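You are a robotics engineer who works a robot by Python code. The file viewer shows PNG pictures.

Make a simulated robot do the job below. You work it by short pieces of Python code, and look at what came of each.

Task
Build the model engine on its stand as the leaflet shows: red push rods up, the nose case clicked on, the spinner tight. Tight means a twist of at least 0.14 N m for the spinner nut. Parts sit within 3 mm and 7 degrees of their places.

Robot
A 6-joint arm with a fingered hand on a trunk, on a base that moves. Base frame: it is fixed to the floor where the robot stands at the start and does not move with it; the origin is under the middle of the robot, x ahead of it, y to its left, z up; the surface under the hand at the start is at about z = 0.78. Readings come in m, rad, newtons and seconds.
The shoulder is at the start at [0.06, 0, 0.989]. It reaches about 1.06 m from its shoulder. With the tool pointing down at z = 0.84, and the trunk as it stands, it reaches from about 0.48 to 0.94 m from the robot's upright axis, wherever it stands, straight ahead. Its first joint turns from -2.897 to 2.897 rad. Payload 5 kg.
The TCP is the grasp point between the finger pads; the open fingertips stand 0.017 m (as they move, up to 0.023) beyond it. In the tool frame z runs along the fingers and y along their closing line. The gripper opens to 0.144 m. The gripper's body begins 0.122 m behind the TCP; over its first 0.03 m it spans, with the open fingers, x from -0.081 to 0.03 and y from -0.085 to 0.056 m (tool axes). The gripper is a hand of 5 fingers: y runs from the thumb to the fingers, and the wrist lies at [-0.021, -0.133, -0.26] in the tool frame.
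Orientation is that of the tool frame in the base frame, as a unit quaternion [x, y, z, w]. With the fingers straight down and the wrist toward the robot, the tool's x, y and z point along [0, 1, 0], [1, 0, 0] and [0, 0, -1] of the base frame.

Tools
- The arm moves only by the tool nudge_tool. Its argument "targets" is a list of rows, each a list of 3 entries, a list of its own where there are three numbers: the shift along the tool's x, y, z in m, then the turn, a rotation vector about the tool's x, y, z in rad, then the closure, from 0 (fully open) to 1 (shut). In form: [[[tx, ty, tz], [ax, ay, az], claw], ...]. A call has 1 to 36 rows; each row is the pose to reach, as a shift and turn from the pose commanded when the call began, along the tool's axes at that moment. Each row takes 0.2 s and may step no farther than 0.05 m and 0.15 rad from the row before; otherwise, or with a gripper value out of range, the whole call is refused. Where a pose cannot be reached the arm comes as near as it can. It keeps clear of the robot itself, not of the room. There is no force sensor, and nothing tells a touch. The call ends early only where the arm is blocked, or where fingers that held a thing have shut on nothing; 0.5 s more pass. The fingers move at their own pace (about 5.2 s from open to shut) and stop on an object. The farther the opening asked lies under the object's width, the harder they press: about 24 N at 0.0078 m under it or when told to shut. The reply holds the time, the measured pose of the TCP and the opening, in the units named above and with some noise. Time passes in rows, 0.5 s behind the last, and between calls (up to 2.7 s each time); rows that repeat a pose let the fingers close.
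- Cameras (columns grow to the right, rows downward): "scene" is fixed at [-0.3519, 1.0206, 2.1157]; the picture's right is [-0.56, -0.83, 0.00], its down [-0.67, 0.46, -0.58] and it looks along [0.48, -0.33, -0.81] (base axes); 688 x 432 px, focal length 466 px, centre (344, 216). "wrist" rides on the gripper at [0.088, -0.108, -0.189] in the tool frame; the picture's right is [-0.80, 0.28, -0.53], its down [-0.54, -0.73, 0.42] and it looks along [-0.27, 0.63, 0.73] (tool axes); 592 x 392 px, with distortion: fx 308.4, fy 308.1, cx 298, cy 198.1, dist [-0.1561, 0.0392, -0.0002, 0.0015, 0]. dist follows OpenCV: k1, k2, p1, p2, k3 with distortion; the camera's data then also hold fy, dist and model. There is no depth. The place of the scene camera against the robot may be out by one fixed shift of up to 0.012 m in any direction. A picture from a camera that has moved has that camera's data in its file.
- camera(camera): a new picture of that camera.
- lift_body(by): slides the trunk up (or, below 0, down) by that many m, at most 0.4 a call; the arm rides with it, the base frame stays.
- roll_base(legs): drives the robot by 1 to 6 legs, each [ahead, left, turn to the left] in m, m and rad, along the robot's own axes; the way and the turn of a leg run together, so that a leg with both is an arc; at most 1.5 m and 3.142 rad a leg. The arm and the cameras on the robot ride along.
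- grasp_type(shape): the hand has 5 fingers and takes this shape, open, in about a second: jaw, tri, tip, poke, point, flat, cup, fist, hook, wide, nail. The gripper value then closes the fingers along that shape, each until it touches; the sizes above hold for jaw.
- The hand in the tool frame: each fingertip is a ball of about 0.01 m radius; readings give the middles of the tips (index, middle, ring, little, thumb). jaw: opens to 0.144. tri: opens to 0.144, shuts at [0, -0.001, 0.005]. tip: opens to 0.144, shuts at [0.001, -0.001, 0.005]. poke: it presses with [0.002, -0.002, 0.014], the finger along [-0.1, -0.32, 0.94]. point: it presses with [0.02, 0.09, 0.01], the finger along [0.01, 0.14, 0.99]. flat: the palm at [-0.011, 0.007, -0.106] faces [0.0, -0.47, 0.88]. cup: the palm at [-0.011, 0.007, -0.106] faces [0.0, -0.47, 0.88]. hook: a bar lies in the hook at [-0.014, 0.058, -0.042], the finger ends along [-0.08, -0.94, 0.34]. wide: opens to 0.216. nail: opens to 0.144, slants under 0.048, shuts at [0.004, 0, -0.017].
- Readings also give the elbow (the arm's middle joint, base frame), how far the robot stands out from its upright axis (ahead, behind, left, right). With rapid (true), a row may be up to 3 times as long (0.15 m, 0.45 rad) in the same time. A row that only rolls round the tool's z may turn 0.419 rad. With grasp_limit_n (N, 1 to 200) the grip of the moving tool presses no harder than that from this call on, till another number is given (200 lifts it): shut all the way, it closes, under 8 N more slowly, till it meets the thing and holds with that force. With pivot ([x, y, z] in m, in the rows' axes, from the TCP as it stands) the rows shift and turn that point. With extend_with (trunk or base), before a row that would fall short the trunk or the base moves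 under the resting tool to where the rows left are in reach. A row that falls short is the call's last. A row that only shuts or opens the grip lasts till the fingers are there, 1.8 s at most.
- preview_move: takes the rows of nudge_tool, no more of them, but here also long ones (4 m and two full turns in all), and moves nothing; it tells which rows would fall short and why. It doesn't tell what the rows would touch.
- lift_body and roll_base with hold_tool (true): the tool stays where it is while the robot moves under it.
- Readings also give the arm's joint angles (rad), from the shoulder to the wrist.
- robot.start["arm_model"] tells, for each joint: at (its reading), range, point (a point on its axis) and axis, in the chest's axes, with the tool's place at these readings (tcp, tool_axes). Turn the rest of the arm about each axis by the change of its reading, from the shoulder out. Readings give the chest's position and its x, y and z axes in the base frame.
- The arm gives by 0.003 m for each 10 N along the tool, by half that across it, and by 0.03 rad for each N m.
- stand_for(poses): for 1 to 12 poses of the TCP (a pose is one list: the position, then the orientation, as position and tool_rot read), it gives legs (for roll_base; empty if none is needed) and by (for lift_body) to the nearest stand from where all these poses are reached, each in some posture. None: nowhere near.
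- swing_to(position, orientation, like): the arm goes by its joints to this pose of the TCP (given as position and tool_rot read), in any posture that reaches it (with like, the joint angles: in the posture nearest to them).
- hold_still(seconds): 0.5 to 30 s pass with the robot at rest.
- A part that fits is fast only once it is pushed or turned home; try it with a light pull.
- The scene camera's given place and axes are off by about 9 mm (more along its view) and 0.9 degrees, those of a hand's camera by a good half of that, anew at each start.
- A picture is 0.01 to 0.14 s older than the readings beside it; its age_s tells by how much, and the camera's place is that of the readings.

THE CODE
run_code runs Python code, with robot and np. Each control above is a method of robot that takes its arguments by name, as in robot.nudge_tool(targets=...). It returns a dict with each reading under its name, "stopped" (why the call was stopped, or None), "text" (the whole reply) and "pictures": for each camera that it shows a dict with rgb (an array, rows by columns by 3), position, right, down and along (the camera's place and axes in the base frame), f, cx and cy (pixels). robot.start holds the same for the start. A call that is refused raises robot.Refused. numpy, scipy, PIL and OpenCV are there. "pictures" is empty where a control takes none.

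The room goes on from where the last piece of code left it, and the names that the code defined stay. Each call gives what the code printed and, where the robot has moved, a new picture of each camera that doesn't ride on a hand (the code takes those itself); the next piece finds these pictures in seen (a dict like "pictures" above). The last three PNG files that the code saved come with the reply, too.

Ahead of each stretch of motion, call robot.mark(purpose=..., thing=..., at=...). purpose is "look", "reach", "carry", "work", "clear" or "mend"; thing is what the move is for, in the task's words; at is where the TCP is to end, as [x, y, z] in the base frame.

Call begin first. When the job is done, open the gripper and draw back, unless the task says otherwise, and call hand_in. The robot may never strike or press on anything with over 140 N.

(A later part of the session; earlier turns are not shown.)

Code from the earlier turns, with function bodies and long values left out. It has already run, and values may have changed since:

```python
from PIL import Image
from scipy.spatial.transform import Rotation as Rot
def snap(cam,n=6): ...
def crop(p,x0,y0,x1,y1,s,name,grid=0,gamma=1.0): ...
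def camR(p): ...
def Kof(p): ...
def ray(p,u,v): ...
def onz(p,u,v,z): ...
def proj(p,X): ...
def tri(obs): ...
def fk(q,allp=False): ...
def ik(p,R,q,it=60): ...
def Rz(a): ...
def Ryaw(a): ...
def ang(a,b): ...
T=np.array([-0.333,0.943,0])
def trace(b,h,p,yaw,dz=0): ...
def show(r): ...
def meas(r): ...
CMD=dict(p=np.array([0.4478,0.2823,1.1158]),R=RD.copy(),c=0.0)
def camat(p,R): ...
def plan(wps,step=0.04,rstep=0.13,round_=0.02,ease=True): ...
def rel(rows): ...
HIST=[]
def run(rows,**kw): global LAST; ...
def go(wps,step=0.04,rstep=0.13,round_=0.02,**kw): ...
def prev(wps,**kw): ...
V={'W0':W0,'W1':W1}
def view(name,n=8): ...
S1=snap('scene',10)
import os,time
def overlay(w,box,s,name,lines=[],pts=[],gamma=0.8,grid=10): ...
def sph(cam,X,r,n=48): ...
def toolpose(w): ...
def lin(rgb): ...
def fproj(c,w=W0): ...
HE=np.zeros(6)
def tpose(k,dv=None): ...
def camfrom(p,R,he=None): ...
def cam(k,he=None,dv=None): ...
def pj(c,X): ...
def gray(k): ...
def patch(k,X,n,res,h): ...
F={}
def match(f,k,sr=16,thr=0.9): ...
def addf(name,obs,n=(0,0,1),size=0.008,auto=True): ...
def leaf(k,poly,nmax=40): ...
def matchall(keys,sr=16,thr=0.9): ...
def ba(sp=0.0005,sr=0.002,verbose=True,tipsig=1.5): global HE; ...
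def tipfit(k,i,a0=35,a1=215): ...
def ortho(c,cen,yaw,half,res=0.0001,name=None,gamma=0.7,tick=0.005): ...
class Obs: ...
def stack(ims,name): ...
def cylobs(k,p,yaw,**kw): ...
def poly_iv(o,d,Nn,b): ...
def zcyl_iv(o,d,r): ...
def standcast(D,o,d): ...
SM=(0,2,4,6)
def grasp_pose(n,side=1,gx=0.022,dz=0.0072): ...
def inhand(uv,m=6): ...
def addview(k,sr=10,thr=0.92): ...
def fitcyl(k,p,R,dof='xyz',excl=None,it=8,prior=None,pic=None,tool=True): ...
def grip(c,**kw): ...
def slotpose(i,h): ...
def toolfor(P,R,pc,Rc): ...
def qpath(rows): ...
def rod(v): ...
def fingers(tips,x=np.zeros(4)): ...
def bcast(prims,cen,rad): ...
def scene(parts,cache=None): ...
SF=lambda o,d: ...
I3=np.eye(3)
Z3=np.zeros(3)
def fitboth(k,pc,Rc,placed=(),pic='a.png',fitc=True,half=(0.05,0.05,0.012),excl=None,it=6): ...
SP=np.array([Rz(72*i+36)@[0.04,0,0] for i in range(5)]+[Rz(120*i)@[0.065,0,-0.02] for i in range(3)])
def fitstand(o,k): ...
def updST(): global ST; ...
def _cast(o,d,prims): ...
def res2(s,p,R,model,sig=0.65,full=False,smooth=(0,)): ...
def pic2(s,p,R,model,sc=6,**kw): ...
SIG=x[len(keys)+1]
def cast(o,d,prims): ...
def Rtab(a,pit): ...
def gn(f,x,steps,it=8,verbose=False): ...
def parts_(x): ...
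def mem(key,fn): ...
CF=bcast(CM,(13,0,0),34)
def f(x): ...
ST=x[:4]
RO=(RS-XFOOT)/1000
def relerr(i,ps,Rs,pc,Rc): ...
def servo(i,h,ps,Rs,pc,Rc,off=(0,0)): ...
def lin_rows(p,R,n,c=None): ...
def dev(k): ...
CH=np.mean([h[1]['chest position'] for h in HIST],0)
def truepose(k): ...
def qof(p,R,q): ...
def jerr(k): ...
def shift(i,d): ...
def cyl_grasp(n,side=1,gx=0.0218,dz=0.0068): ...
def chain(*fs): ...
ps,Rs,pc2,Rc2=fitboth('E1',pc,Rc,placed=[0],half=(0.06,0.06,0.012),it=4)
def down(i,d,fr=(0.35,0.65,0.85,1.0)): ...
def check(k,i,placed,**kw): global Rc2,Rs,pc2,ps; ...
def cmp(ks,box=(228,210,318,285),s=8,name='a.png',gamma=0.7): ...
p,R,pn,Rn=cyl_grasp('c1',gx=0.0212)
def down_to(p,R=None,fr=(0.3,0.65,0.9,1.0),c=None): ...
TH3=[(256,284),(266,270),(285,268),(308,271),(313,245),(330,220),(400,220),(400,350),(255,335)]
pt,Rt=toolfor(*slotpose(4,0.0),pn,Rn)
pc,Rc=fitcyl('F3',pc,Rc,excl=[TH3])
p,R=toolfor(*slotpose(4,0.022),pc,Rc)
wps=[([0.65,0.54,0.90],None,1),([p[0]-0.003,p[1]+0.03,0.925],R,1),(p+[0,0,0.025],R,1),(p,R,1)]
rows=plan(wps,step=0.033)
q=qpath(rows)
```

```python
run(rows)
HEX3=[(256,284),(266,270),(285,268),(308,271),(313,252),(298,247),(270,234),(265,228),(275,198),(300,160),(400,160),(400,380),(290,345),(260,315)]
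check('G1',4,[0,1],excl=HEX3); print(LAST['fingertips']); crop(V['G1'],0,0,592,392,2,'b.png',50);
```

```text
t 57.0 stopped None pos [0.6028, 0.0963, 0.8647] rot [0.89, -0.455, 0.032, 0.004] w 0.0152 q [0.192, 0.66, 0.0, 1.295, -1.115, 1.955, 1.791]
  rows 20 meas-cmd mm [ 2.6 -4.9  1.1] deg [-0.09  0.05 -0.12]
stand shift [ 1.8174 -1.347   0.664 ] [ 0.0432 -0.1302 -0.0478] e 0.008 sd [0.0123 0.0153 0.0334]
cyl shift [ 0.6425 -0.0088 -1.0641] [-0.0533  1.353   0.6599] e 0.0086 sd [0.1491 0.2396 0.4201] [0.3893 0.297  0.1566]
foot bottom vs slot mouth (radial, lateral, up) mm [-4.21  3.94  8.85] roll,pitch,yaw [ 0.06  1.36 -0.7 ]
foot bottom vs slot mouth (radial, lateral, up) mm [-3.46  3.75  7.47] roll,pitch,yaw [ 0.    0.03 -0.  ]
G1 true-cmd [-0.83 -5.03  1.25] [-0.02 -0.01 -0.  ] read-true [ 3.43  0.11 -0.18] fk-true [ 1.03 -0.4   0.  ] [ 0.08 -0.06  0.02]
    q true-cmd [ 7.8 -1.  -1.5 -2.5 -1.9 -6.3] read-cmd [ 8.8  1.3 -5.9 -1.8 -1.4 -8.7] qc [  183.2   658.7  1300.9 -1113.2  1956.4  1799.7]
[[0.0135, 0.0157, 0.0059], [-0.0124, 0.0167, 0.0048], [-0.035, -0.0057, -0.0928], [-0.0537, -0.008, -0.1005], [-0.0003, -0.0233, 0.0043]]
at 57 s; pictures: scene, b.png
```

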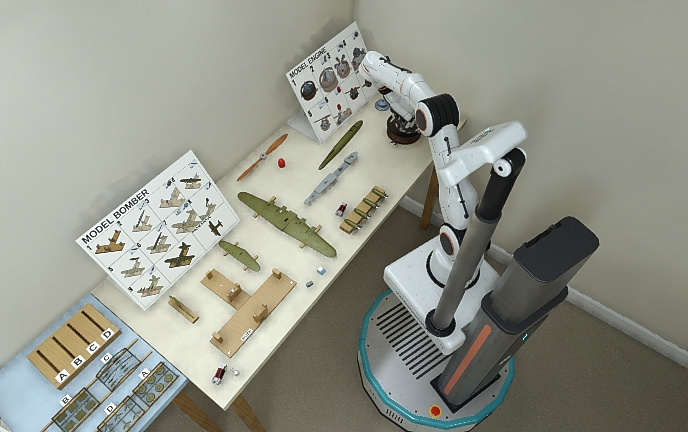

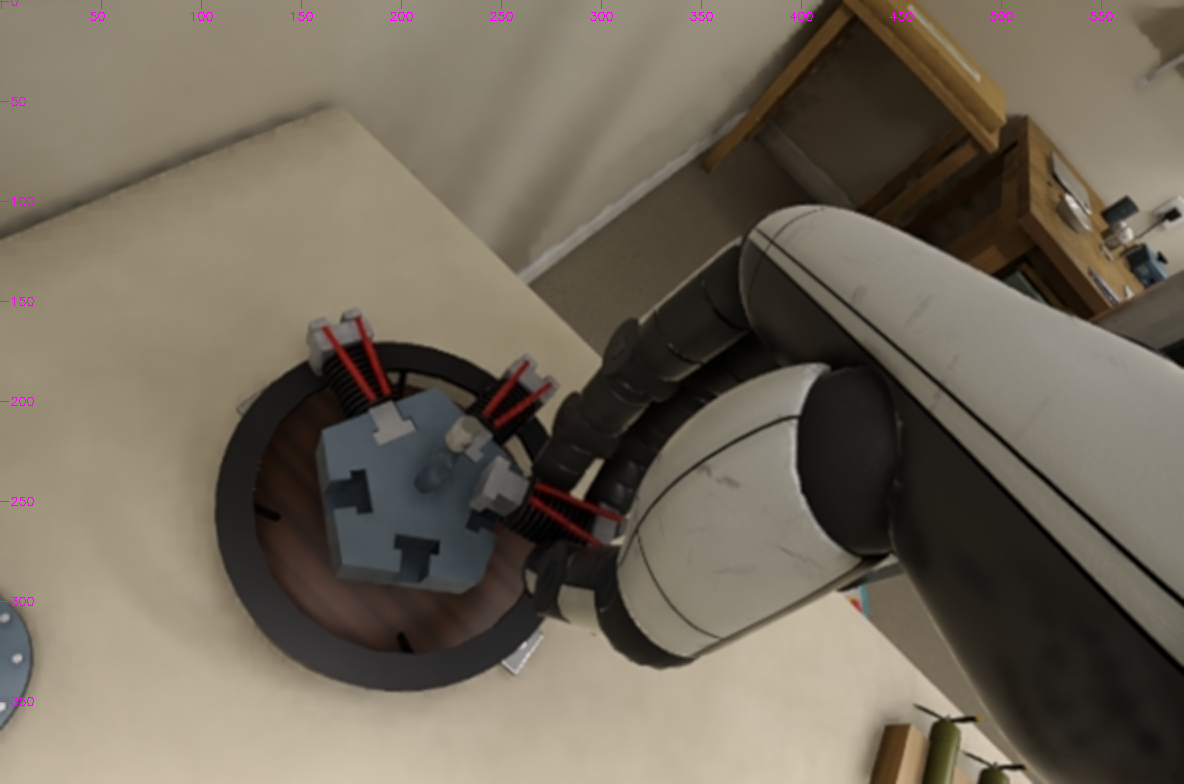

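```python
for c,r in HIST:
    pf,Rf=fk(np.array(r['joint angles'])); A=np.array(r['chest axes']).T
    print(np.round(c['p'],3),np.round((A@pf+r['chest position']-c['p'])*1000,1),np.round((r['position']-c['p'])*1000,1))
pc=(pc+pc2)/2; Rc=Rot.from_matrix([Rc,Rc2,Rc2]).mean().as_matrix()
p,R=servo(4,0.004,ps,Rs,pc,Rc); d=p-CMD['p']; print(d); p[:2]-=0.15*d[:2]
run(down_to(p,R,(0.35,0.75,1))); check('G2',4,[0,1],excl=HEX3)
```

```text
[0.545 0.1   1.05 ] [ 1.  -2.8 -0.9] [ 1.8 -1.3 -0.2]
[0.571 0.246 0.905] [-1.6 -1.8  0.9] [-1.4  0.2  1.6]
[0.563 0.237 0.799] [-1.4 -1.9 -1.9] [ 0.5 -1.3 -1.3]
[0.563 0.237 0.799] [-1.2 -2.  -1.4] [ 0.6 -1.4 -1.1]
[0.585 0.041 0.868] [ 0.7 -1.2 -2.4] [ 2.7 -1.2 -1.8]
[0.585 0.04  0.862] [-0.2 -1.  -0.5] [0.7 0.5 0.1]
[0.586 0.039 0.86 ] [-0.7 -1.6 -0.3] [-0.  -1.4 -0.1]
[0.586 0.039 0.857] [-0.4 -0.8  0.8] [0.5 0.  0.7]
[0.586 0.039 0.854] [-1.1 -2.  -0.6] [-0.7 -0.6 -0.5]
[0.586 0.039 0.842] [-0.1 -0.9  0.8] [-0.8 -0.6  0.6]
[0.586 0.039 0.84 ] [-0.5 -0.9  1.7] [-0.9 -0.7  1.9]
[0.576 0.044 0.915] [-0.2 -1.2  0.9] [ 1.2 -0.6  0.7]
[0.455 0.23  0.798] [-2.  -3.7  0.6] [-1.1 -3.  -0. ]
[0.456 0.233 0.798] [-1.2 -3.4  0.3] [ 0.1 -1.3 -0.5]
[0.642 0.002 0.864] [-0.7 -1.4 -0.2] [ 0.6 -1.2  1.1]
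[0.642 0.002 0.856] [-0.5 -2.1 -1.2] [-0.3 -1.1 -0.2]
[0.642 0.002 0.852] [-0.3 -2.2  0.6] [-0.1 -1.3 -0.5]
[0.643 0.001 0.84 ] [ 0.4 -2.   1.8] [ 1.3 -0.3  2. ]
[ 0.643 -0.001  0.925] [ 1.8 -1.1 -0.6] [ 2.2 -0.6 -1.6]
[0.659 0.569 0.828] [-1.3 -2.1  2.8] [ 0.1 -1.1  1.6]
[0.662 0.571 0.796] [-1.1 -2.5  1.7] [ 0.1 -1.1  1.9]
[0.662 0.571 0.841] [-1.4 -3.   2.4] [-1.4 -2.6  1.5]
[0.6   0.101 0.864] [ 0.6 -4.7  1.9] [ 2.6 -4.9  1.1]
[ 0.0006  0.0051 -0.0037]
t 58.7 stopped None pos [0.6004, 0.1032, 0.8588] rot [0.893, -0.45, 0.024, -0.002] w 0.0159 q [0.185, 0.668, 0.0, 1.293, -1.108, 1.958, 1.78]
  rows 3 meas-cmd mm [-0.3 -2.3 -1.2] deg [0.17 0.04 0.1 ]
stand shift [ 2.612  -2.9186  0.6654] [ 0.0697 -0.0326  0.0862] e 0.0081 sd [0.0116 0.0158 0.0329]
cyl shift [-0.1118 -0.0366 -0.4735] [ 0.6652  0.0803 -0.4894] e 0.0083 sd [0.1241 0.2045 0.3544] [0.3708 0.2596 0.1464]
foot bottom vs slot mouth (radial, lateral, up) mm [ 1.52 -0.69  2.64] roll,pitch,yaw [-0.53  0.05  0.71]
foot bottom vs slot mouth (radial, lateral, up) mm [ 1.4  -0.47  2.14] roll,pitch,yaw [ 0.11 -0.06  0.2 ]
G2 true-cmd [-1.29 -2.96 -0.56] [-0.04  0.11  0.2 ] read-true [ 0.99  0.63 -0.61] fk-true [ 1.64 -0.03  0.57] [ 0.1  -0.15 -0.04]
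    q true-cmd [ 4.2 -1.3  4.1 -1.1 -5.7 -2.5] read-cmd [ 4.7  1.1 -2.4  0.1 -3.9 -4.8] qc [  180.3   666.9  1295.4 -1108.1  1961.9  1784.8]
at 59 s; pictures: scene
```

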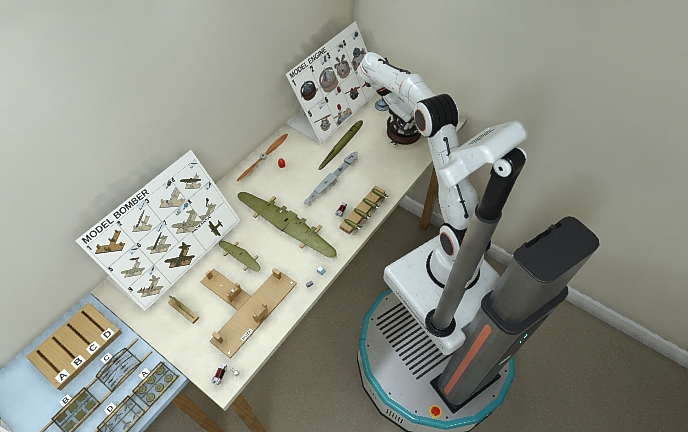

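```python
pc=(pc+pc2)/2; Rc=Rot.from_matrix([Rc,Rc2]).mean().as_matrix()
run(down(4,[-1.4,0.55,-1.4],(0.5,1))); check('G3',4,[0,1],excl=HEX3)
```

```text
t 59.5 stopped None pos [0.6008, 0.1013, 0.8581] rot [0.893, -0.449, 0.023, 0.0] w 0.0159 q [0.188, 0.67, 0.0, 1.293, -1.108, 1.955, 1.78]
  rows 2 meas-cmd mm [-0.3 -2.8 -0.5] deg [0.02 0.25 0.19]
stand shift [ 2.4186 -2.2926  0.6841] [ 0.0905 -0.1733  0.0167] e 0.008 sd [0.0115 0.0153 0.0316]
cyl shift [ 0.0378 -0.1219 -0.4467] [ 0.3132  0.2041 -0.3454] e 0.0079 sd [0.1325 0.213  0.3647] [0.3543 0.2762 0.1449]
foot bottom vs slot mouth (radial, lateral, up) mm [ 0.63 -0.07  1.87] roll,pitch,yaw [-0.47  0.25  0.77]
foot bottom vs slot mouth (radial, lateral, up) mm [0.68 0.15 1.38] roll,pitch,yaw [-0.18  0.03  0.42]
G3 true-cmd [-1.8  -2.56 -0.19] [-0.09  0.11  0.16] read-true [ 1.47 -0.22 -0.28] fk-true [ 1.36 -1.    0.42] [ 0.13 -0.1  -0.02]
    q true-cmd [ 3.4 -3.2  6.5 -1.4 -5.4 -0.9] read-cmd [ 5.6 -0.2 -0.4 -0.6 -3.8 -5.3] qc [  182.4   670.2  1293.4 -1107.4  1958.8  1785.3]
at 60 s; pictures: scene
```

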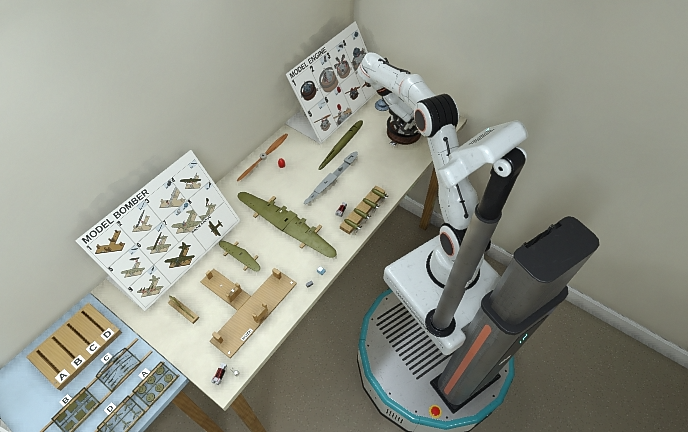

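```python
run(down(4,[-0.6,0.0,-3.3],(0.25,0.6,1))); check('G4',4,[0,1],excl=HEX3); cmp(['G2','G3','G4'],name='b.png')
```

```text
t 60.6 stopped None pos [0.6014, 0.1028, 0.8559] rot [0.893, -0.45, 0.025, 0.001] w 0.0158 q [0.185, 0.672, 0.0, 1.297, -1.105, 1.948, 1.789]
  rows 3 meas-cmd mm [-0.1 -0.8  0.6] deg [-0.19  0.09  0.09]
stand shift [ 1.7239 -0.136   1.0905] [-0.1088 -0.1928  0.0379] e 0.0076 sd [0.0107 0.0141 0.0297]
cyl shift [-0.2239  0.2873 -0.3505] [ 1.1965  1.5906 -0.0875] e 0.0074 sd [0.1421 0.2228 0.3819] [0.3546 0.2842 0.1516]
foot bottom vs slot mouth (radial, lateral, up) mm [ 0.91 -0.68 -0.46] roll,pitch,yaw [-1.35  1.78  0.51]
foot bottom vs slot mouth (radial, lateral, up) mm [ 0.87 -0.79 -1.13] roll,pitch,yaw [-0.2   0.15  0.4 ]
G4 true-cmd [-1.56 -1.33  0.52] [-0.17  0.02  0.14] read-true [1.46 0.51 0.11] fk-true [ 1.09 -0.37  0.29] [ 0.11 -0.03  0.05]
    q true-cmd [ 1.  -5.1  7.9 -1.5 -5.2  2.3] read-cmd [ 2.  -2.7  2.5 -1.3 -3.3 -2.2] qc [  183.    674.7  1294.5 -1103.7  1951.3  1791.2]
at 61 s; pictures: scene, b.png
```

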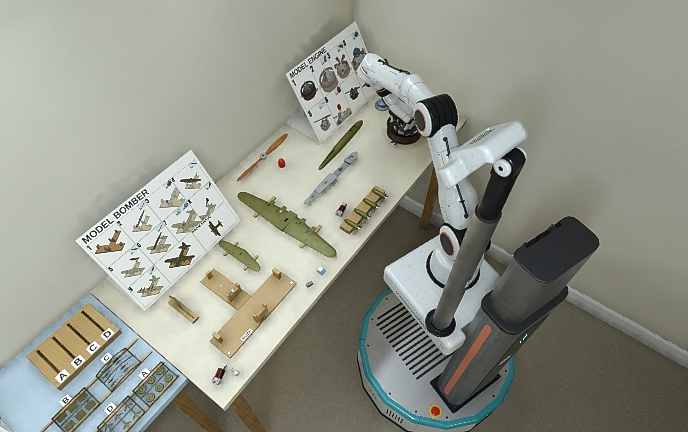

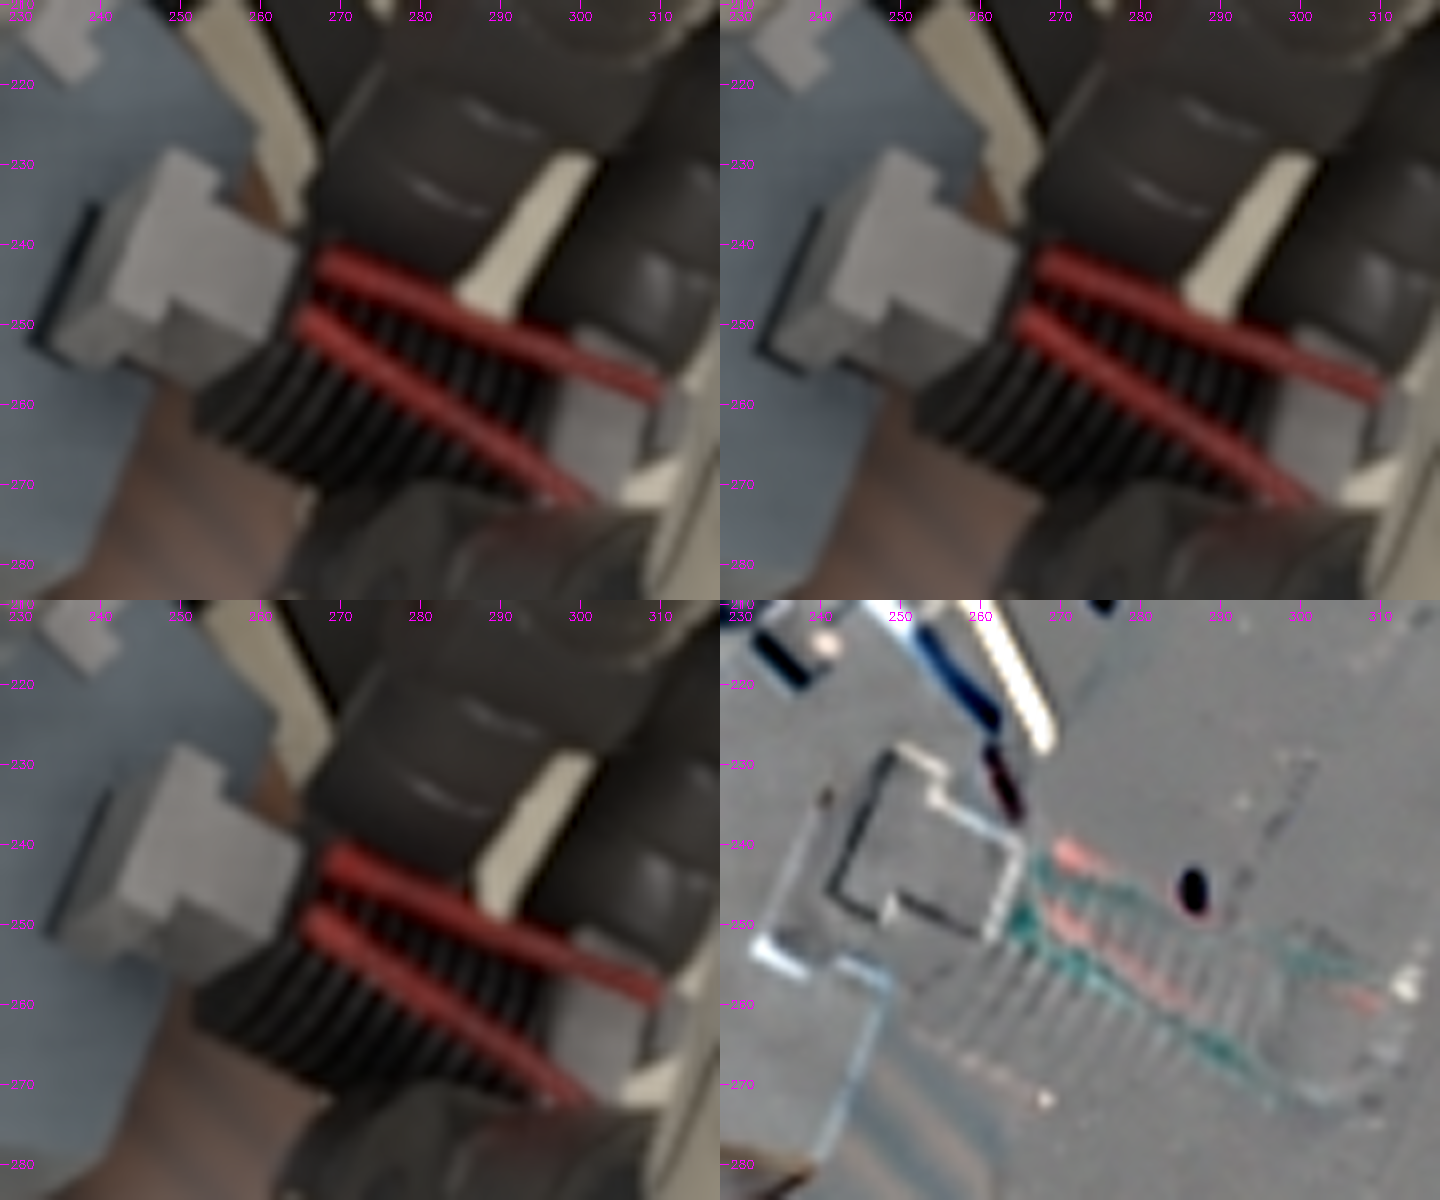

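```python
def path(i,ds): return [(shift(i,d),CMD['R'],CMD['c']) for d in ds]
run(path(4,[(-0.5,0.4,0),(-1.1,0.9,0),(-1.0,0.8,-0.4)])); check('G5',4,[0,1],excl=HEX3); cmp(['G4','G3','G5'],name='b.png')
```

```text
t 61.5 stopped None pos [0.6015, 0.1009, 0.8542] rot [0.893, -0.45, 0.024, 0.0] w 0.0153 q [0.188, 0.674, 0.0, 1.297, -1.103, 1.946, 1.787]
  rows 3 meas-cmd mm [ 0.  -1.4 -0.7] deg [-0.03  0.14  0.09]
stand shift [ 1.033  -1.4943  1.3915] [-0.1172 -0.1941 -0.0524] e 0.0078 sd [0.011  0.0138 0.0288]
cyl shift [ 0.1449 -0.4835 -0.4326] [ 0.7379  0.2611 -0.271 ] e 0.0073 sd [0.1486 0.2249 0.3866] [0.3368 0.3132 0.1511]
foot bottom vs slot mouth (radial, lateral, up) mm [-0.18 -0.53 -1.66] roll,pitch,yaw [-0.97  0.29  0.68]
foot bottom vs slot mouth (radial, lateral, up) mm [-0.01  0.1  -2.17] roll,pitch,yaw [-0.26 -0.    0.38]
G5 true-cmd [-1.68 -1.31 -0.02] [-0.02  0.07  0.12] read-true [ 1.7  -0.12 -0.65] fk-true [ 0.66 -0.33 -0.18] [0.11 0.01 0.05]
    q true-cmd [ 2.1 -3.9  6.8  0.2 -4.6 -0.1] read-cmd [ 3.  -1.7  3.2  0.6 -3.7 -3.6] qc [  185.    675.7  1293.8 -1103.6  1949.7  1790.6]
at 62 s; pictures: scene, b.png
```

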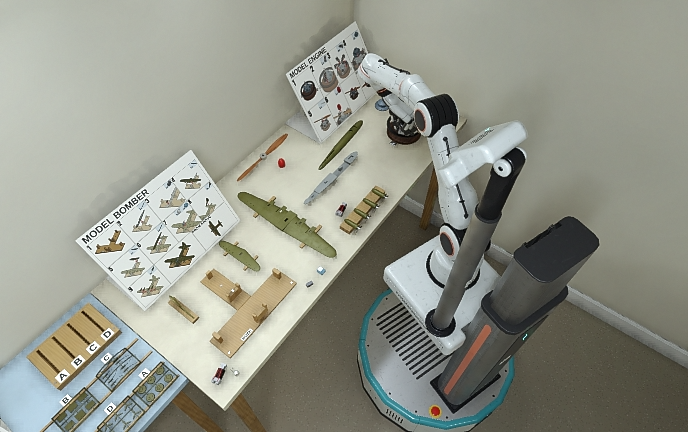

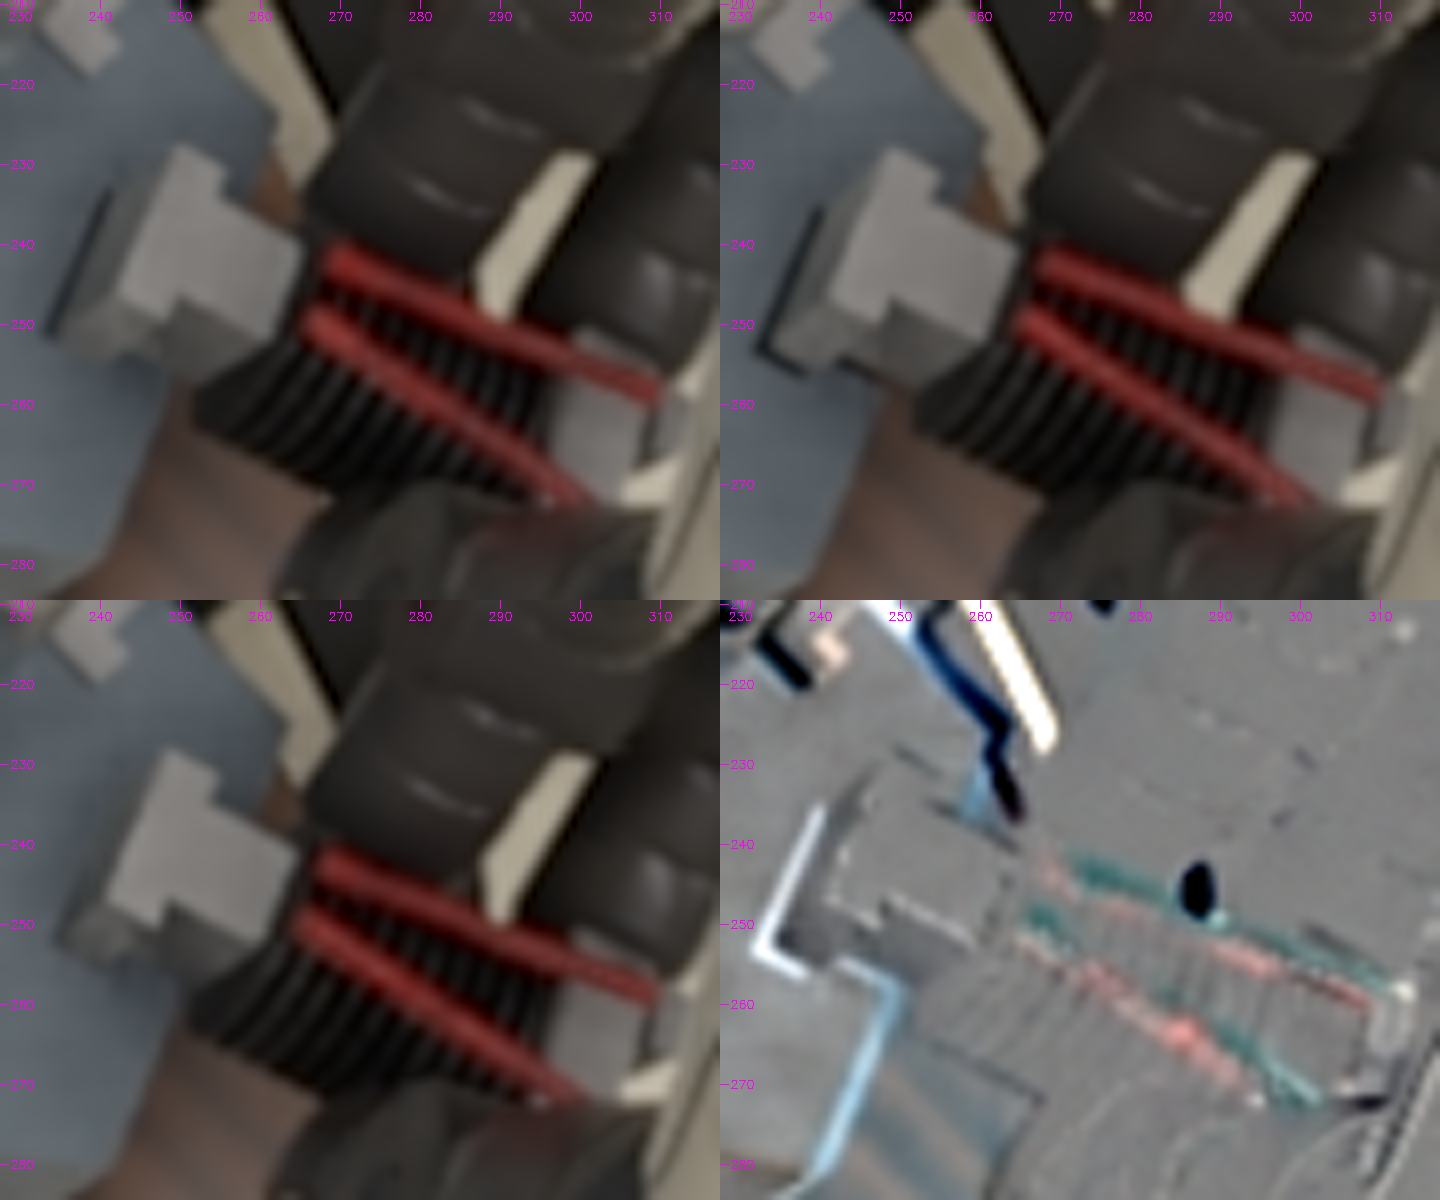

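```python
run(down(4,[0,0,-15.3],(0.12,0.3,0.52,0.74,0.9,1))); check('G6',4,[0,1],excl=HEX3); crop(V['G6'],140,130,340,300,6,'b.png',10,0.7);
```

```text
t 62.8 stopped None pos [0.6028, 0.1015, 0.8426] rot [0.893, -0.449, 0.024, 0.0] w 0.0153 q [0.188, 0.686, 0.0, 1.311, -1.086, 1.913, 1.815]
  rows 6 meas-cmd mm [ 1.3 -0.8  3. ] deg [-0.04  0.14  0.19]
stand shift [ 1.0844 -0.9279  1.1993] [-0.0932 -0.1513 -0.061 ] e 0.0075 sd [0.0097 0.0135 0.0263]
cyl shift [ 0.251  -0.8337 -0.5038] [ 1.0857 -0.4033 -0.0169] e 0.0059 sd [0.1028 0.1481 0.2492] [0.3249 0.2584 0.1236]
foot bottom vs slot mouth (radial, lateral, up) mm [  0.04  -0.83 -14.13] roll,pitch,yaw [-1.39 -0.36  0.54]
foot bottom vs slot mouth (radial, lateral, up) mm [  0.23   0.15 -14.59] roll,pitch,yaw [-0.29  0.01  0.47]
G6 true-cmd [-1.92 -1.2   2.85] [-0.01  0.03  0.21] read-true [3.23 0.37 0.18] fk-true [ 0.54 -0.31 -0.98] [ 0.12  0.06 -0.02]
    q true-cmd [ 1.9 -8.6  7.1 -2.2 -0.7 -5. ] read-cmd [ 3.  -4.8  3.  -1.5  0.5 -7.7] qc [  185.    690.8  1308.  -1084.5  1912.5  1822.7]
at 63 s; pictures: scene, b.png
```

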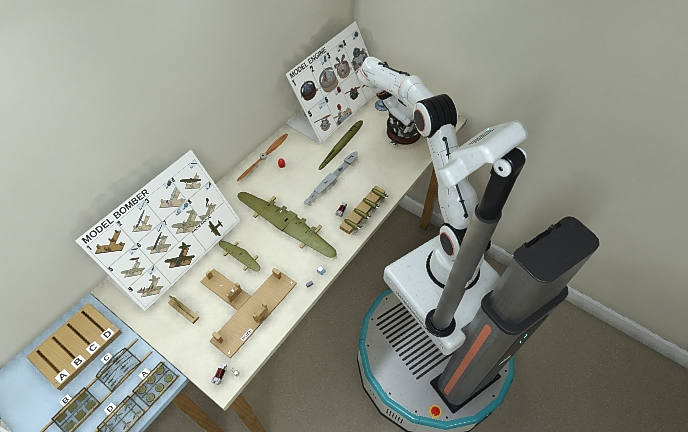

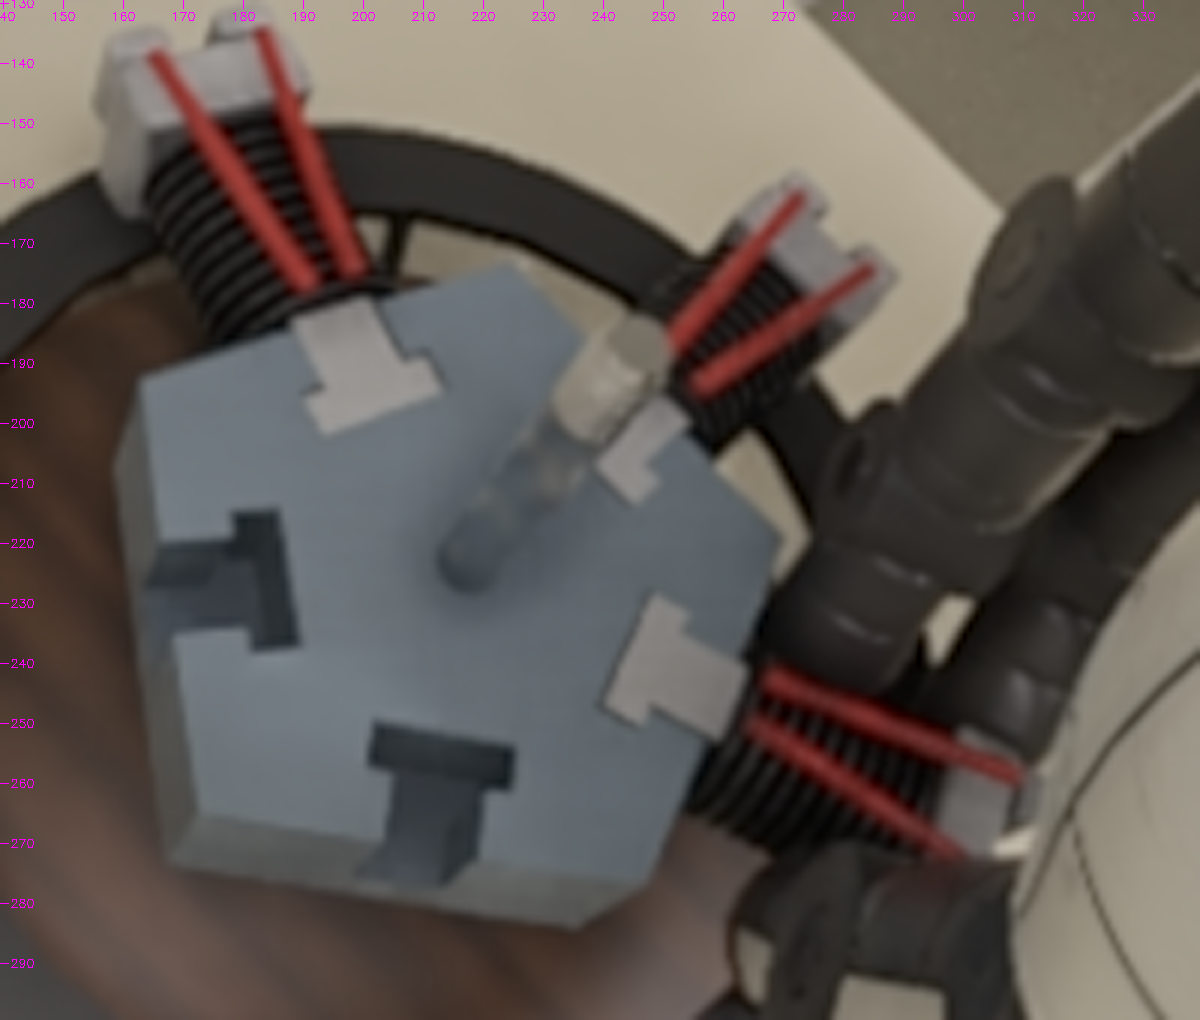

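```python
robot.mark(purpose='clear',thing='third cylinder',at=shift(4,[0,0,75]).tolist())
run(chain(lambda:[(shift(4,[0,0,2.3]),CMD['R'],0.86),(shift(4,[0,0,2.3]),CMD['R'],0.68)],lambda:plan([(shift(4,[2,-2,30]),None,0.68),(shift(4,[6,-2,70]),None,0.68)],step=0.028))); view('G7',16)
crop(V['G7'],100,130,340,340,5,'b.png',10,0.7);
HEXO=[(250,290),(266,280),(303,278),(312,250),(300,250),(295,235),(270,232),(270,210),(300,160),(400,160),(400,380),(290,350),(255,330)]
def fitplaced(k,placed,which,excl=HEXO,pic='a.png'):
    tc=camfrom(Z3,I3); tp,tR=tpose(k); ps=tR.T@(ST[:3]-tp); Rs=tR.T@Rz(ST[3])
    if 'stand' in V[k]: ps,Rs=V[k]['stand']
    sh=pj(tc,ps+Rs@[0,0,0.05]); shx=[sh+[a,b] for a,b in((-14,8),(0,-12),(12,-12),(12,2),(-4,16))]
    o1=Obs(k,ps+Rs@[0,0,-0.01],(0.065,0.065,0.012),Rs,ss=3,excl=[excl,shx],bgs=20,camf=lambda:tc); c1={}
    def mk(P,R,PLx): return [(0,P,R,SF)]+[(0,P+R@Rz(72*i)@(np.array([RO,0,-0.008])+PLx[i][:3]),R@Rz(72*i)@rod(PLx[i][3:]),CF) for i in placed]
    for rep in range(2):
        x,e,sd=gn(lambda y:np.r_[o1.res(Z3,I3,scene(mk(ps+y[:3],rod(y[3:])@Rs,PL),c1),SIG,smooth=SM),y[3:]*0.08/0.15],np.zeros(6),[0.0004]*3+[0.6]*3,4)
        ps=ps+x[:3];Rs=rod(x[3:])@Rs
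        if rep or not which: break
        for i in which:
            o2=cylobs(k,ps+Rs@Rz(72*i)@[RO,0,-0.008],Rs@Rz(72*i),excl=[excl,shx],camf=lambda:tc,bgs=14,pad=1); c2={}
            y,e2,sd=gn(lambda y:np.r_[o2.res(Z3,I3,scene(mk(ps,Rs,{**PL,i:y}),c2),SIG,smooth=SM),0.05*y/[0.0004,0.0004,0.001,1.5,1.5,1.5]],PL[i],[0.0004]*3+[1.2]*3,4); PL[i]=y
            print('slot',i,'offset mm',np.round(y[:3]*1000,2),'deg',np.round(y[3:],2),'e',round(e2,4))
    V[k]['stand']=(ps,Rs); V[k]['suv']=pj(tc,ps+SP@Rs.T); print(k,'e',round(e,4))
    if pic: stack([o1.pic(Z3,I3,scene(mk(ps,Rs,PL)),3,sig=SIG,smooth=SM)],pic)
PL={i:np.zeros(6) for i in range(5)}
fitplaced('G7',[0,1,4],[0,1,4])
```

```text
t 65.5 stopped None pos [0.5986, 0.1059, 0.9118] rot [0.893, -0.45, 0.024, -0.001] w 0.0463 q [0.183, 0.616, 0.0, 1.246, -1.183, 2.093, 1.665]
  rows 7 meas-cmd mm [-0.8 -2.4 -0.1] deg [0.07 0.09 0.09]
slot 0 offset mm [-0.32 -0.13 -0.18] deg [ 1.43  0.04 -0.29] e 0.0112
slot 1 offset mm [-0.2  0.9  0.1] deg [ 0.45 -1.04 -0.11] e 0.0082
slot 4 offset mm [-0.29 -0.72  0.56] deg [-0.83 -1.64  1.7 ] e 0.0121
G7 e 0.0092
at 65 s; pictures: scene, b.png, a.png
```

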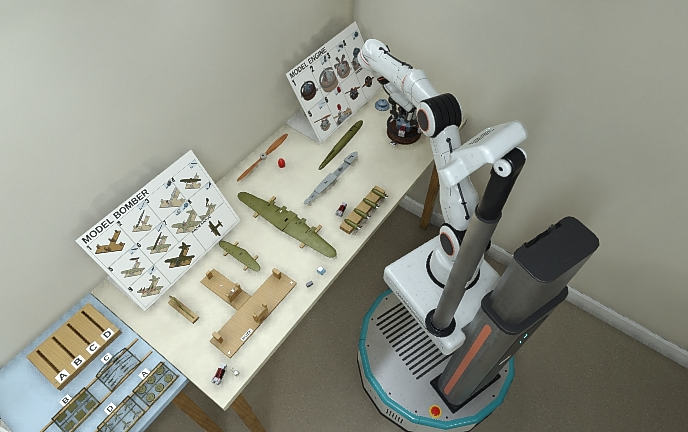

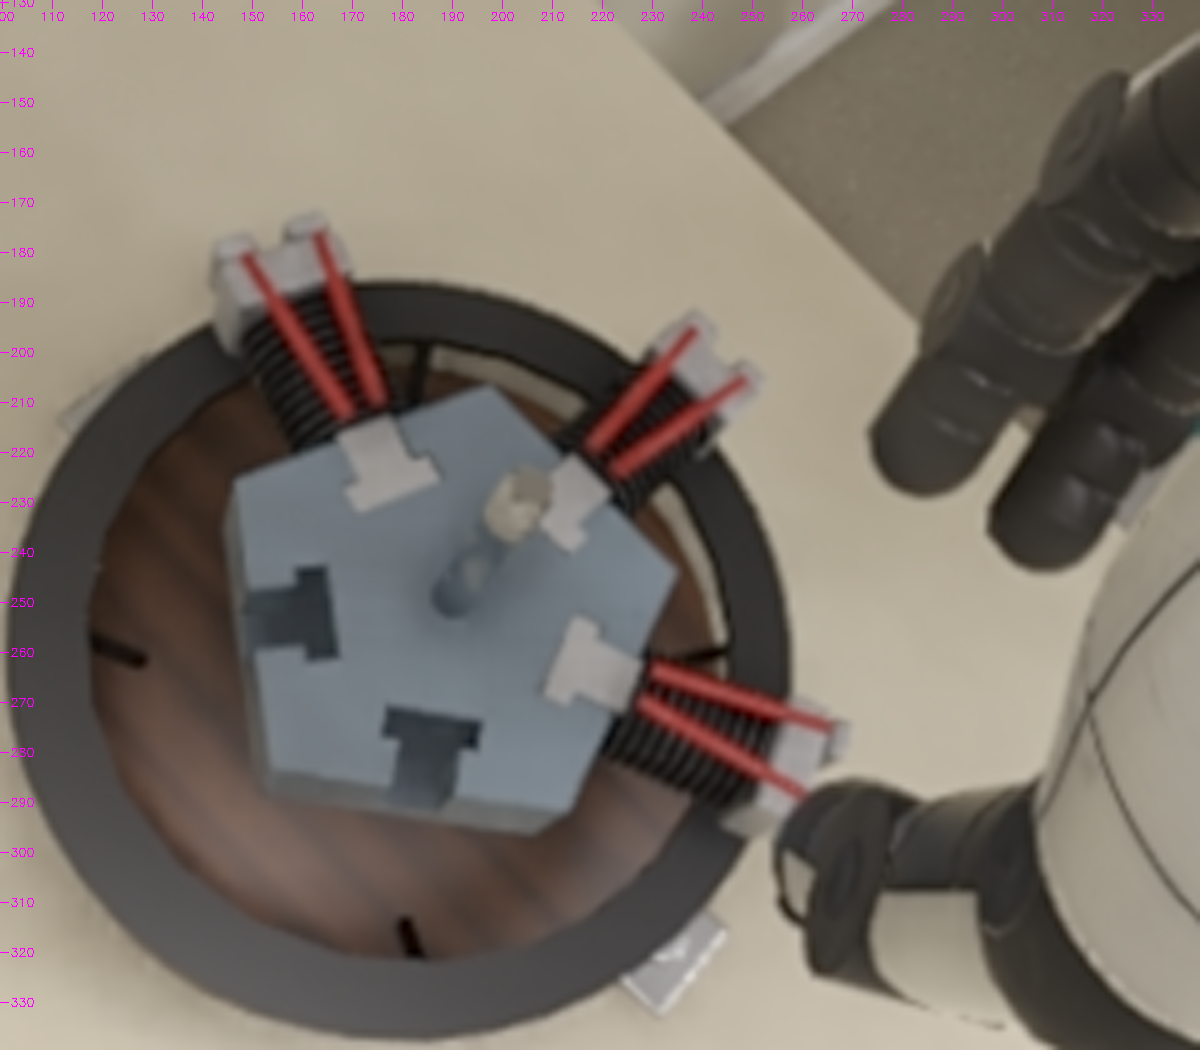

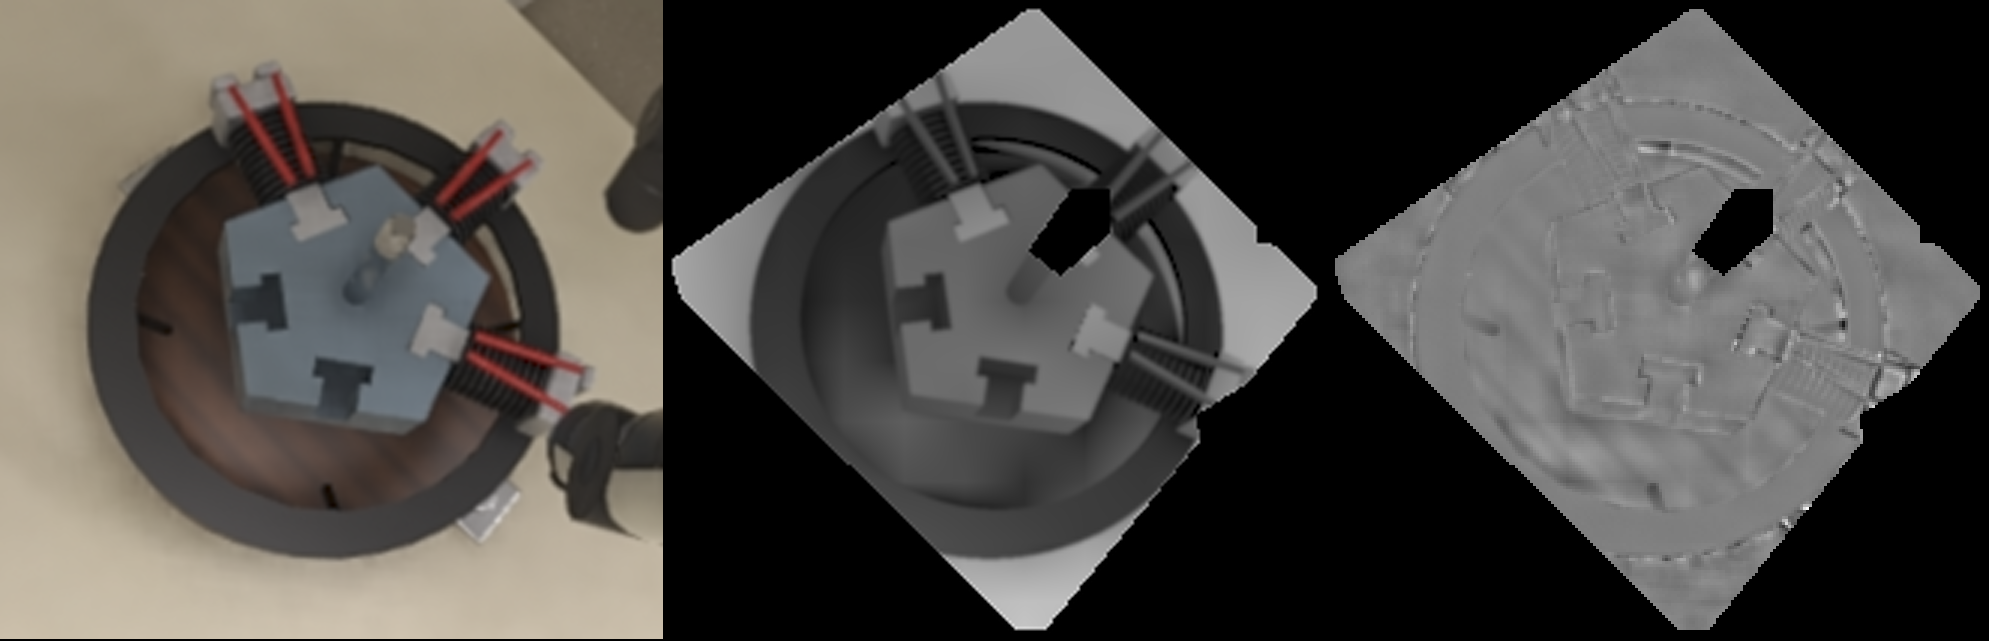

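```python
S2=snap('scene',16)
def handpts(r):
    p,R=meas(r); return p+np.array(r['fingertips'])@R.T
ims=[]
for S,r in((S1,V['A1']['r']),(S2,LAST)):
    uv=proj(S,handpts(r)); c=uv.mean(0).astype(int)
    ims.append(overlay(S,(c[0]-30,c[1]-35,c[0]+30,c[1]+30),11,None,pts=[(uv,(0,255,0))],gamma=0.6))
Image.fromarray(np.hstack(ims)).save('b.png')
PL={i:np.zeros(6) for i in range(5)}
fitplaced('G7',[0,1,4],[0,1,4],pic=None)
```

```text
slot 0 offset mm [ 0.05 -0.49  0.64] deg [ 0.67 -0.68 -0.33] e 0.0091
slot 1 offset mm [-0.01  0.31 -0.16] deg [ 0.04 -1.56 -0.03] e 0.0078
slot 4 offset mm [ 0.15 -0.44  1.25] deg [ 0.14 -1.82  2.05] e 0.0096
G7 e 0.0084
at 65 s; pictures: b.png
```

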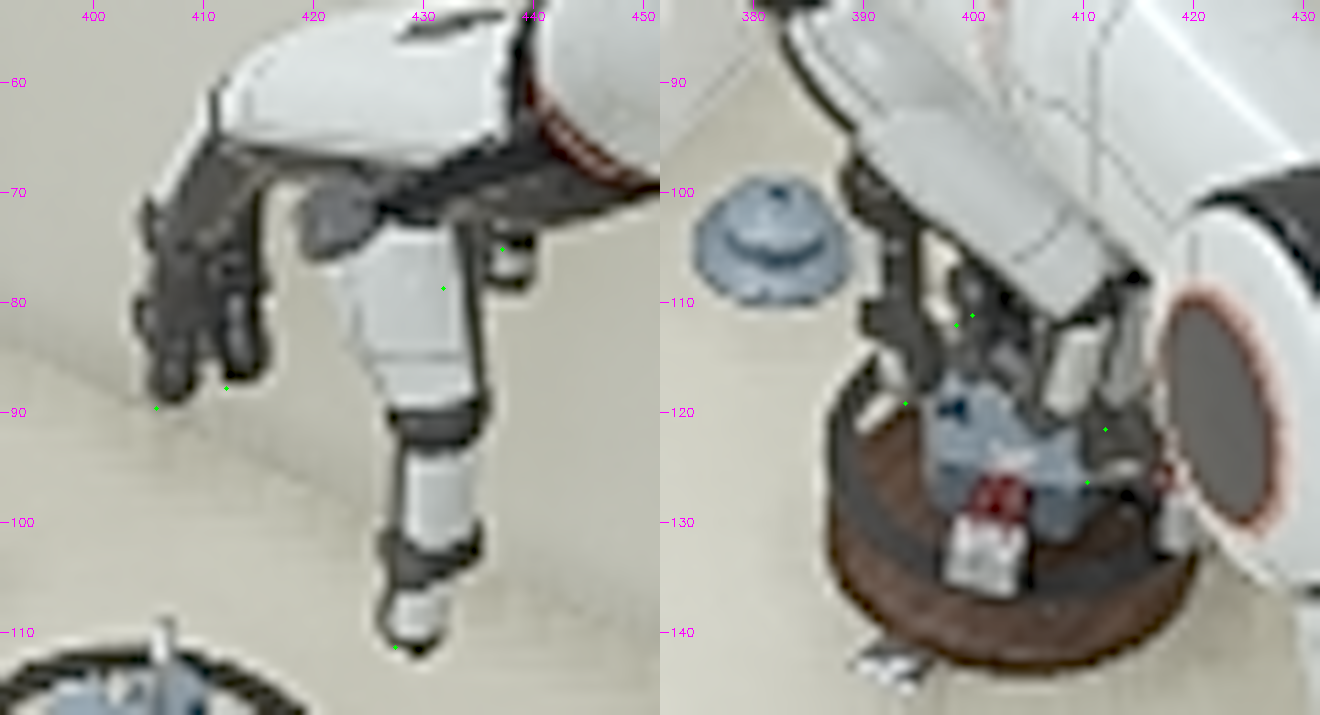

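```python
for k in['C2','C4','C6','E1','E2','E4','G1','G2','G3','G5','G6','G7']:
    for i in range(5): F['st%d'%i]['obs'][k]=V[k]['suv'][i]
for i in range(5): F['st%d'%i]['obs']['C1']=V['C1']['suv'][i]
for i in range(5,8): addf('st%d'%i,{k:V[k]['suv'][i] for k in['C1','C2','C4','C6','E1','E2','E4','G1','G2','G3','G5','G6','G7']},auto=False)
for n in('c3r','c3h'): F[n]['auto']=False
print(addview('E1'),addview('E4'))
# second, independent reading of the TCP: average it in
for k,w in V.items():
    p_,R_=toolpose(w); w['tp']=((p_+np.array(w['r']['position']))/2,R_)
HE0=HE.copy(); t0=time.time(); ba(sp=0.0006,sr=0.0015,tipsig=2); updST(); print(time.time()-t0)
print('wall',[(np.round(onz(cam(k),u,v,0.78),3),round(onz(cam(k),u,v,0.78)@T,3)) for k,u,v in(('C1',140,22),('C1',300,140),('G1',50,98),('G1',160,54))])
```

```text
8 5
HE mm [-5.7816 -0.1412 -2.2398] deg [ 0.3901 -0.006   0.5197] sd [0.3136 0.3819 1.2522 1.176  0.896  1.6423]
A1 72 med err 0.05 dv [ 0.18 -0.09  0.2 ] [-0.072 -0.004 -0.021]
B1 59 med err 0.05 dv [ 0.48 -0.67 -0.97] [-0.023 -0.006  0.023]
B2 40 med err 0.04 dv [-0.3   0.54 -0.4 ] [0.074 0.058 0.065]
C1 10 med err 0.02 dv [-0.1   0.7   0.01] [0.018 0.001 0.006]
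C2 8 med err 0.03 dv [-0.66 -0.21 -0.33] [0.005 0.016 0.029]
C4 8 med err 0.03 dv [0.28 0.09 0.3 ] [ 0.008 -0.005 -0.025]
C6 8 med err 0.03 dv [ 0.65  0.17 -0.12] [ 0.012 -0.007 -0.063]
E1 16 med err 0.04 dv [ 0.06 -0.06 -0.08] [ 0.02  -0.046 -0.024]
E2 8 med err 0.05 dv [0.55 0.45 0.26] [-0.009  0.003  0.059]
E4 13 med err 0.02 dv [-0.43 -0.38 -0.26] [-0.003 -0.031  0.   ]
G1 8 med err 0.01 dv [-0.47  0.21  0.1 ] [-0.     0.003 -0.017]
G2 8 med err 0.06 dv [-0.14 -0.18  0.21] [0.017 0.021 0.078]
G3 8 med err 0.02 dv [-0.04  0.32  0.11] [-0.006  0.005  0.019]
G5 8 med err 0.06 dv [ 0.53 -0.05  0.48] [-0.004 -0.038 -0.014]
G6 8 med err 0.04 dv [ 0.01 -0.08  0.01] [ 0.009 -0.028 -0.02 ]
G7 8 med err 0.09 dv [-0.29 -0.37  0.15] [-0.046  0.012 -0.116]
W0 55 med err 0.06 dv [-0.26 -0.28  0.14] [-0.024  0.037 -0.069]
W1 58 med err 0.05 dv [-0.05 -0.12  0.2 ] [-0.006  0.014  0.05 ]
ST [  0.6408   0.0578   0.8423 199.9181] tilt [-0.0561  0.0122] scale 1.0070633443839372
8.575660943984985
wall [(array([ 0.933, -0.073,  0.78 ]), np.float64(-0.38)), (array([ 0.678, -0.162,  0.78 ]), np.float64(-0.378)), (array([ 0.706, -0.152,  0.78 ]), np.float64(-0.379)), (array([ 0.572, -0.202,  0.78 ]), np.float64(-0.381))]
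at 65 s; pictures: none, as the robot has not moved
```

```python
c0=camfrom(Z3,I3,HE0); c1_=camfrom(Z3,I3); G=c1_['M']@c0['M'].T
for k,w in V.items():
    if 'stand' in w: w['stand']=(c1_['position']+G@(w['stand'][0]-c0['position']),G@w['stand'][1])
STB=ST.copy(); SCB=1.00706
E=np.array([V[k]['tp'][0]+V[k]['tp'][1]@V[k]['stand'][0] for k in V if 'stand' in V[k]]); print(E.mean(0),E.std(0)); ST=np.r_[E.mean(0),ST[3]]
p,R=meas(LAST)
for nm,(u,v),xt in(('little PIP',(406.5,119),-0.058),('little MCP',(408,111),-0.065),('ring PIP',(413,117.5),-0.037),('little DIP',(402,115),-0.055)):
    r=R.T@ray(S2,u-1.2,v+2); o=R.T@(S2['position']-p); print(nm,o+r*(xt-o[0])/r[0])
for i,side in((3,1),(2,1),(3,-1),(2,-1)):
    _,_,pn,Rn=cyl_grasp('c4',side); pt,Rt=toolfor(*slotpose(i,0.0),pn,Rn); best=[]
    for tr in range(30):
        q,e=ik(pt-CH,Rt,np.array([0.5,0.6,0,1.2,*np.random.uniform(-2.8,2.8,3)]))
        if e<1e-4: best.append(tuple(np.round(q,2)))
    print(i,side,pt,[list(map(float,b)) for b in set(best)])
```

```text
[0.6407 0.0581 0.8436] [0.0007 0.0003 0.0003]
little PIP [-0.058   0.0177 -0.0607]
little MCP [-0.065   0.0194 -0.1065]
ring PIP [-0.037   0.0368 -0.0545]
little DIP [-0.055  -0.0008 -0.0712]
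3 1 [0.6724 0.1054 0.8424] []
2 1 [0.6956 0.0426 0.8424] [[0.58, 1.24, 0.0, 0.33, -0.17, 2.21, -2.63], [0.58, 1.38, 0.0, 0.08, -0.26, 2.37, -2.67], [0.58, 1.24, 0.0, 0.34, -1.74, -2.21, 2.07], [0.58, 1.38, 0.0, 0.07, -1.61, -2.38, 2.26]]
3 -1 [0.6729 0.1051 0.8424] [[0.3, 0.38, 0.0, 1.8, -0.66, 0.46, 0.66], [0.3, 0.38, 0.0, 1.8, 2.72, -0.46, -2.25]]
2 -1 [0.6954 0.042  0.8424] [[0.22, 0.81, 0.0, 1.1, -1.15, 1.63, 1.38]]
at 65 s; pictures: none, as the robot has not moved
```

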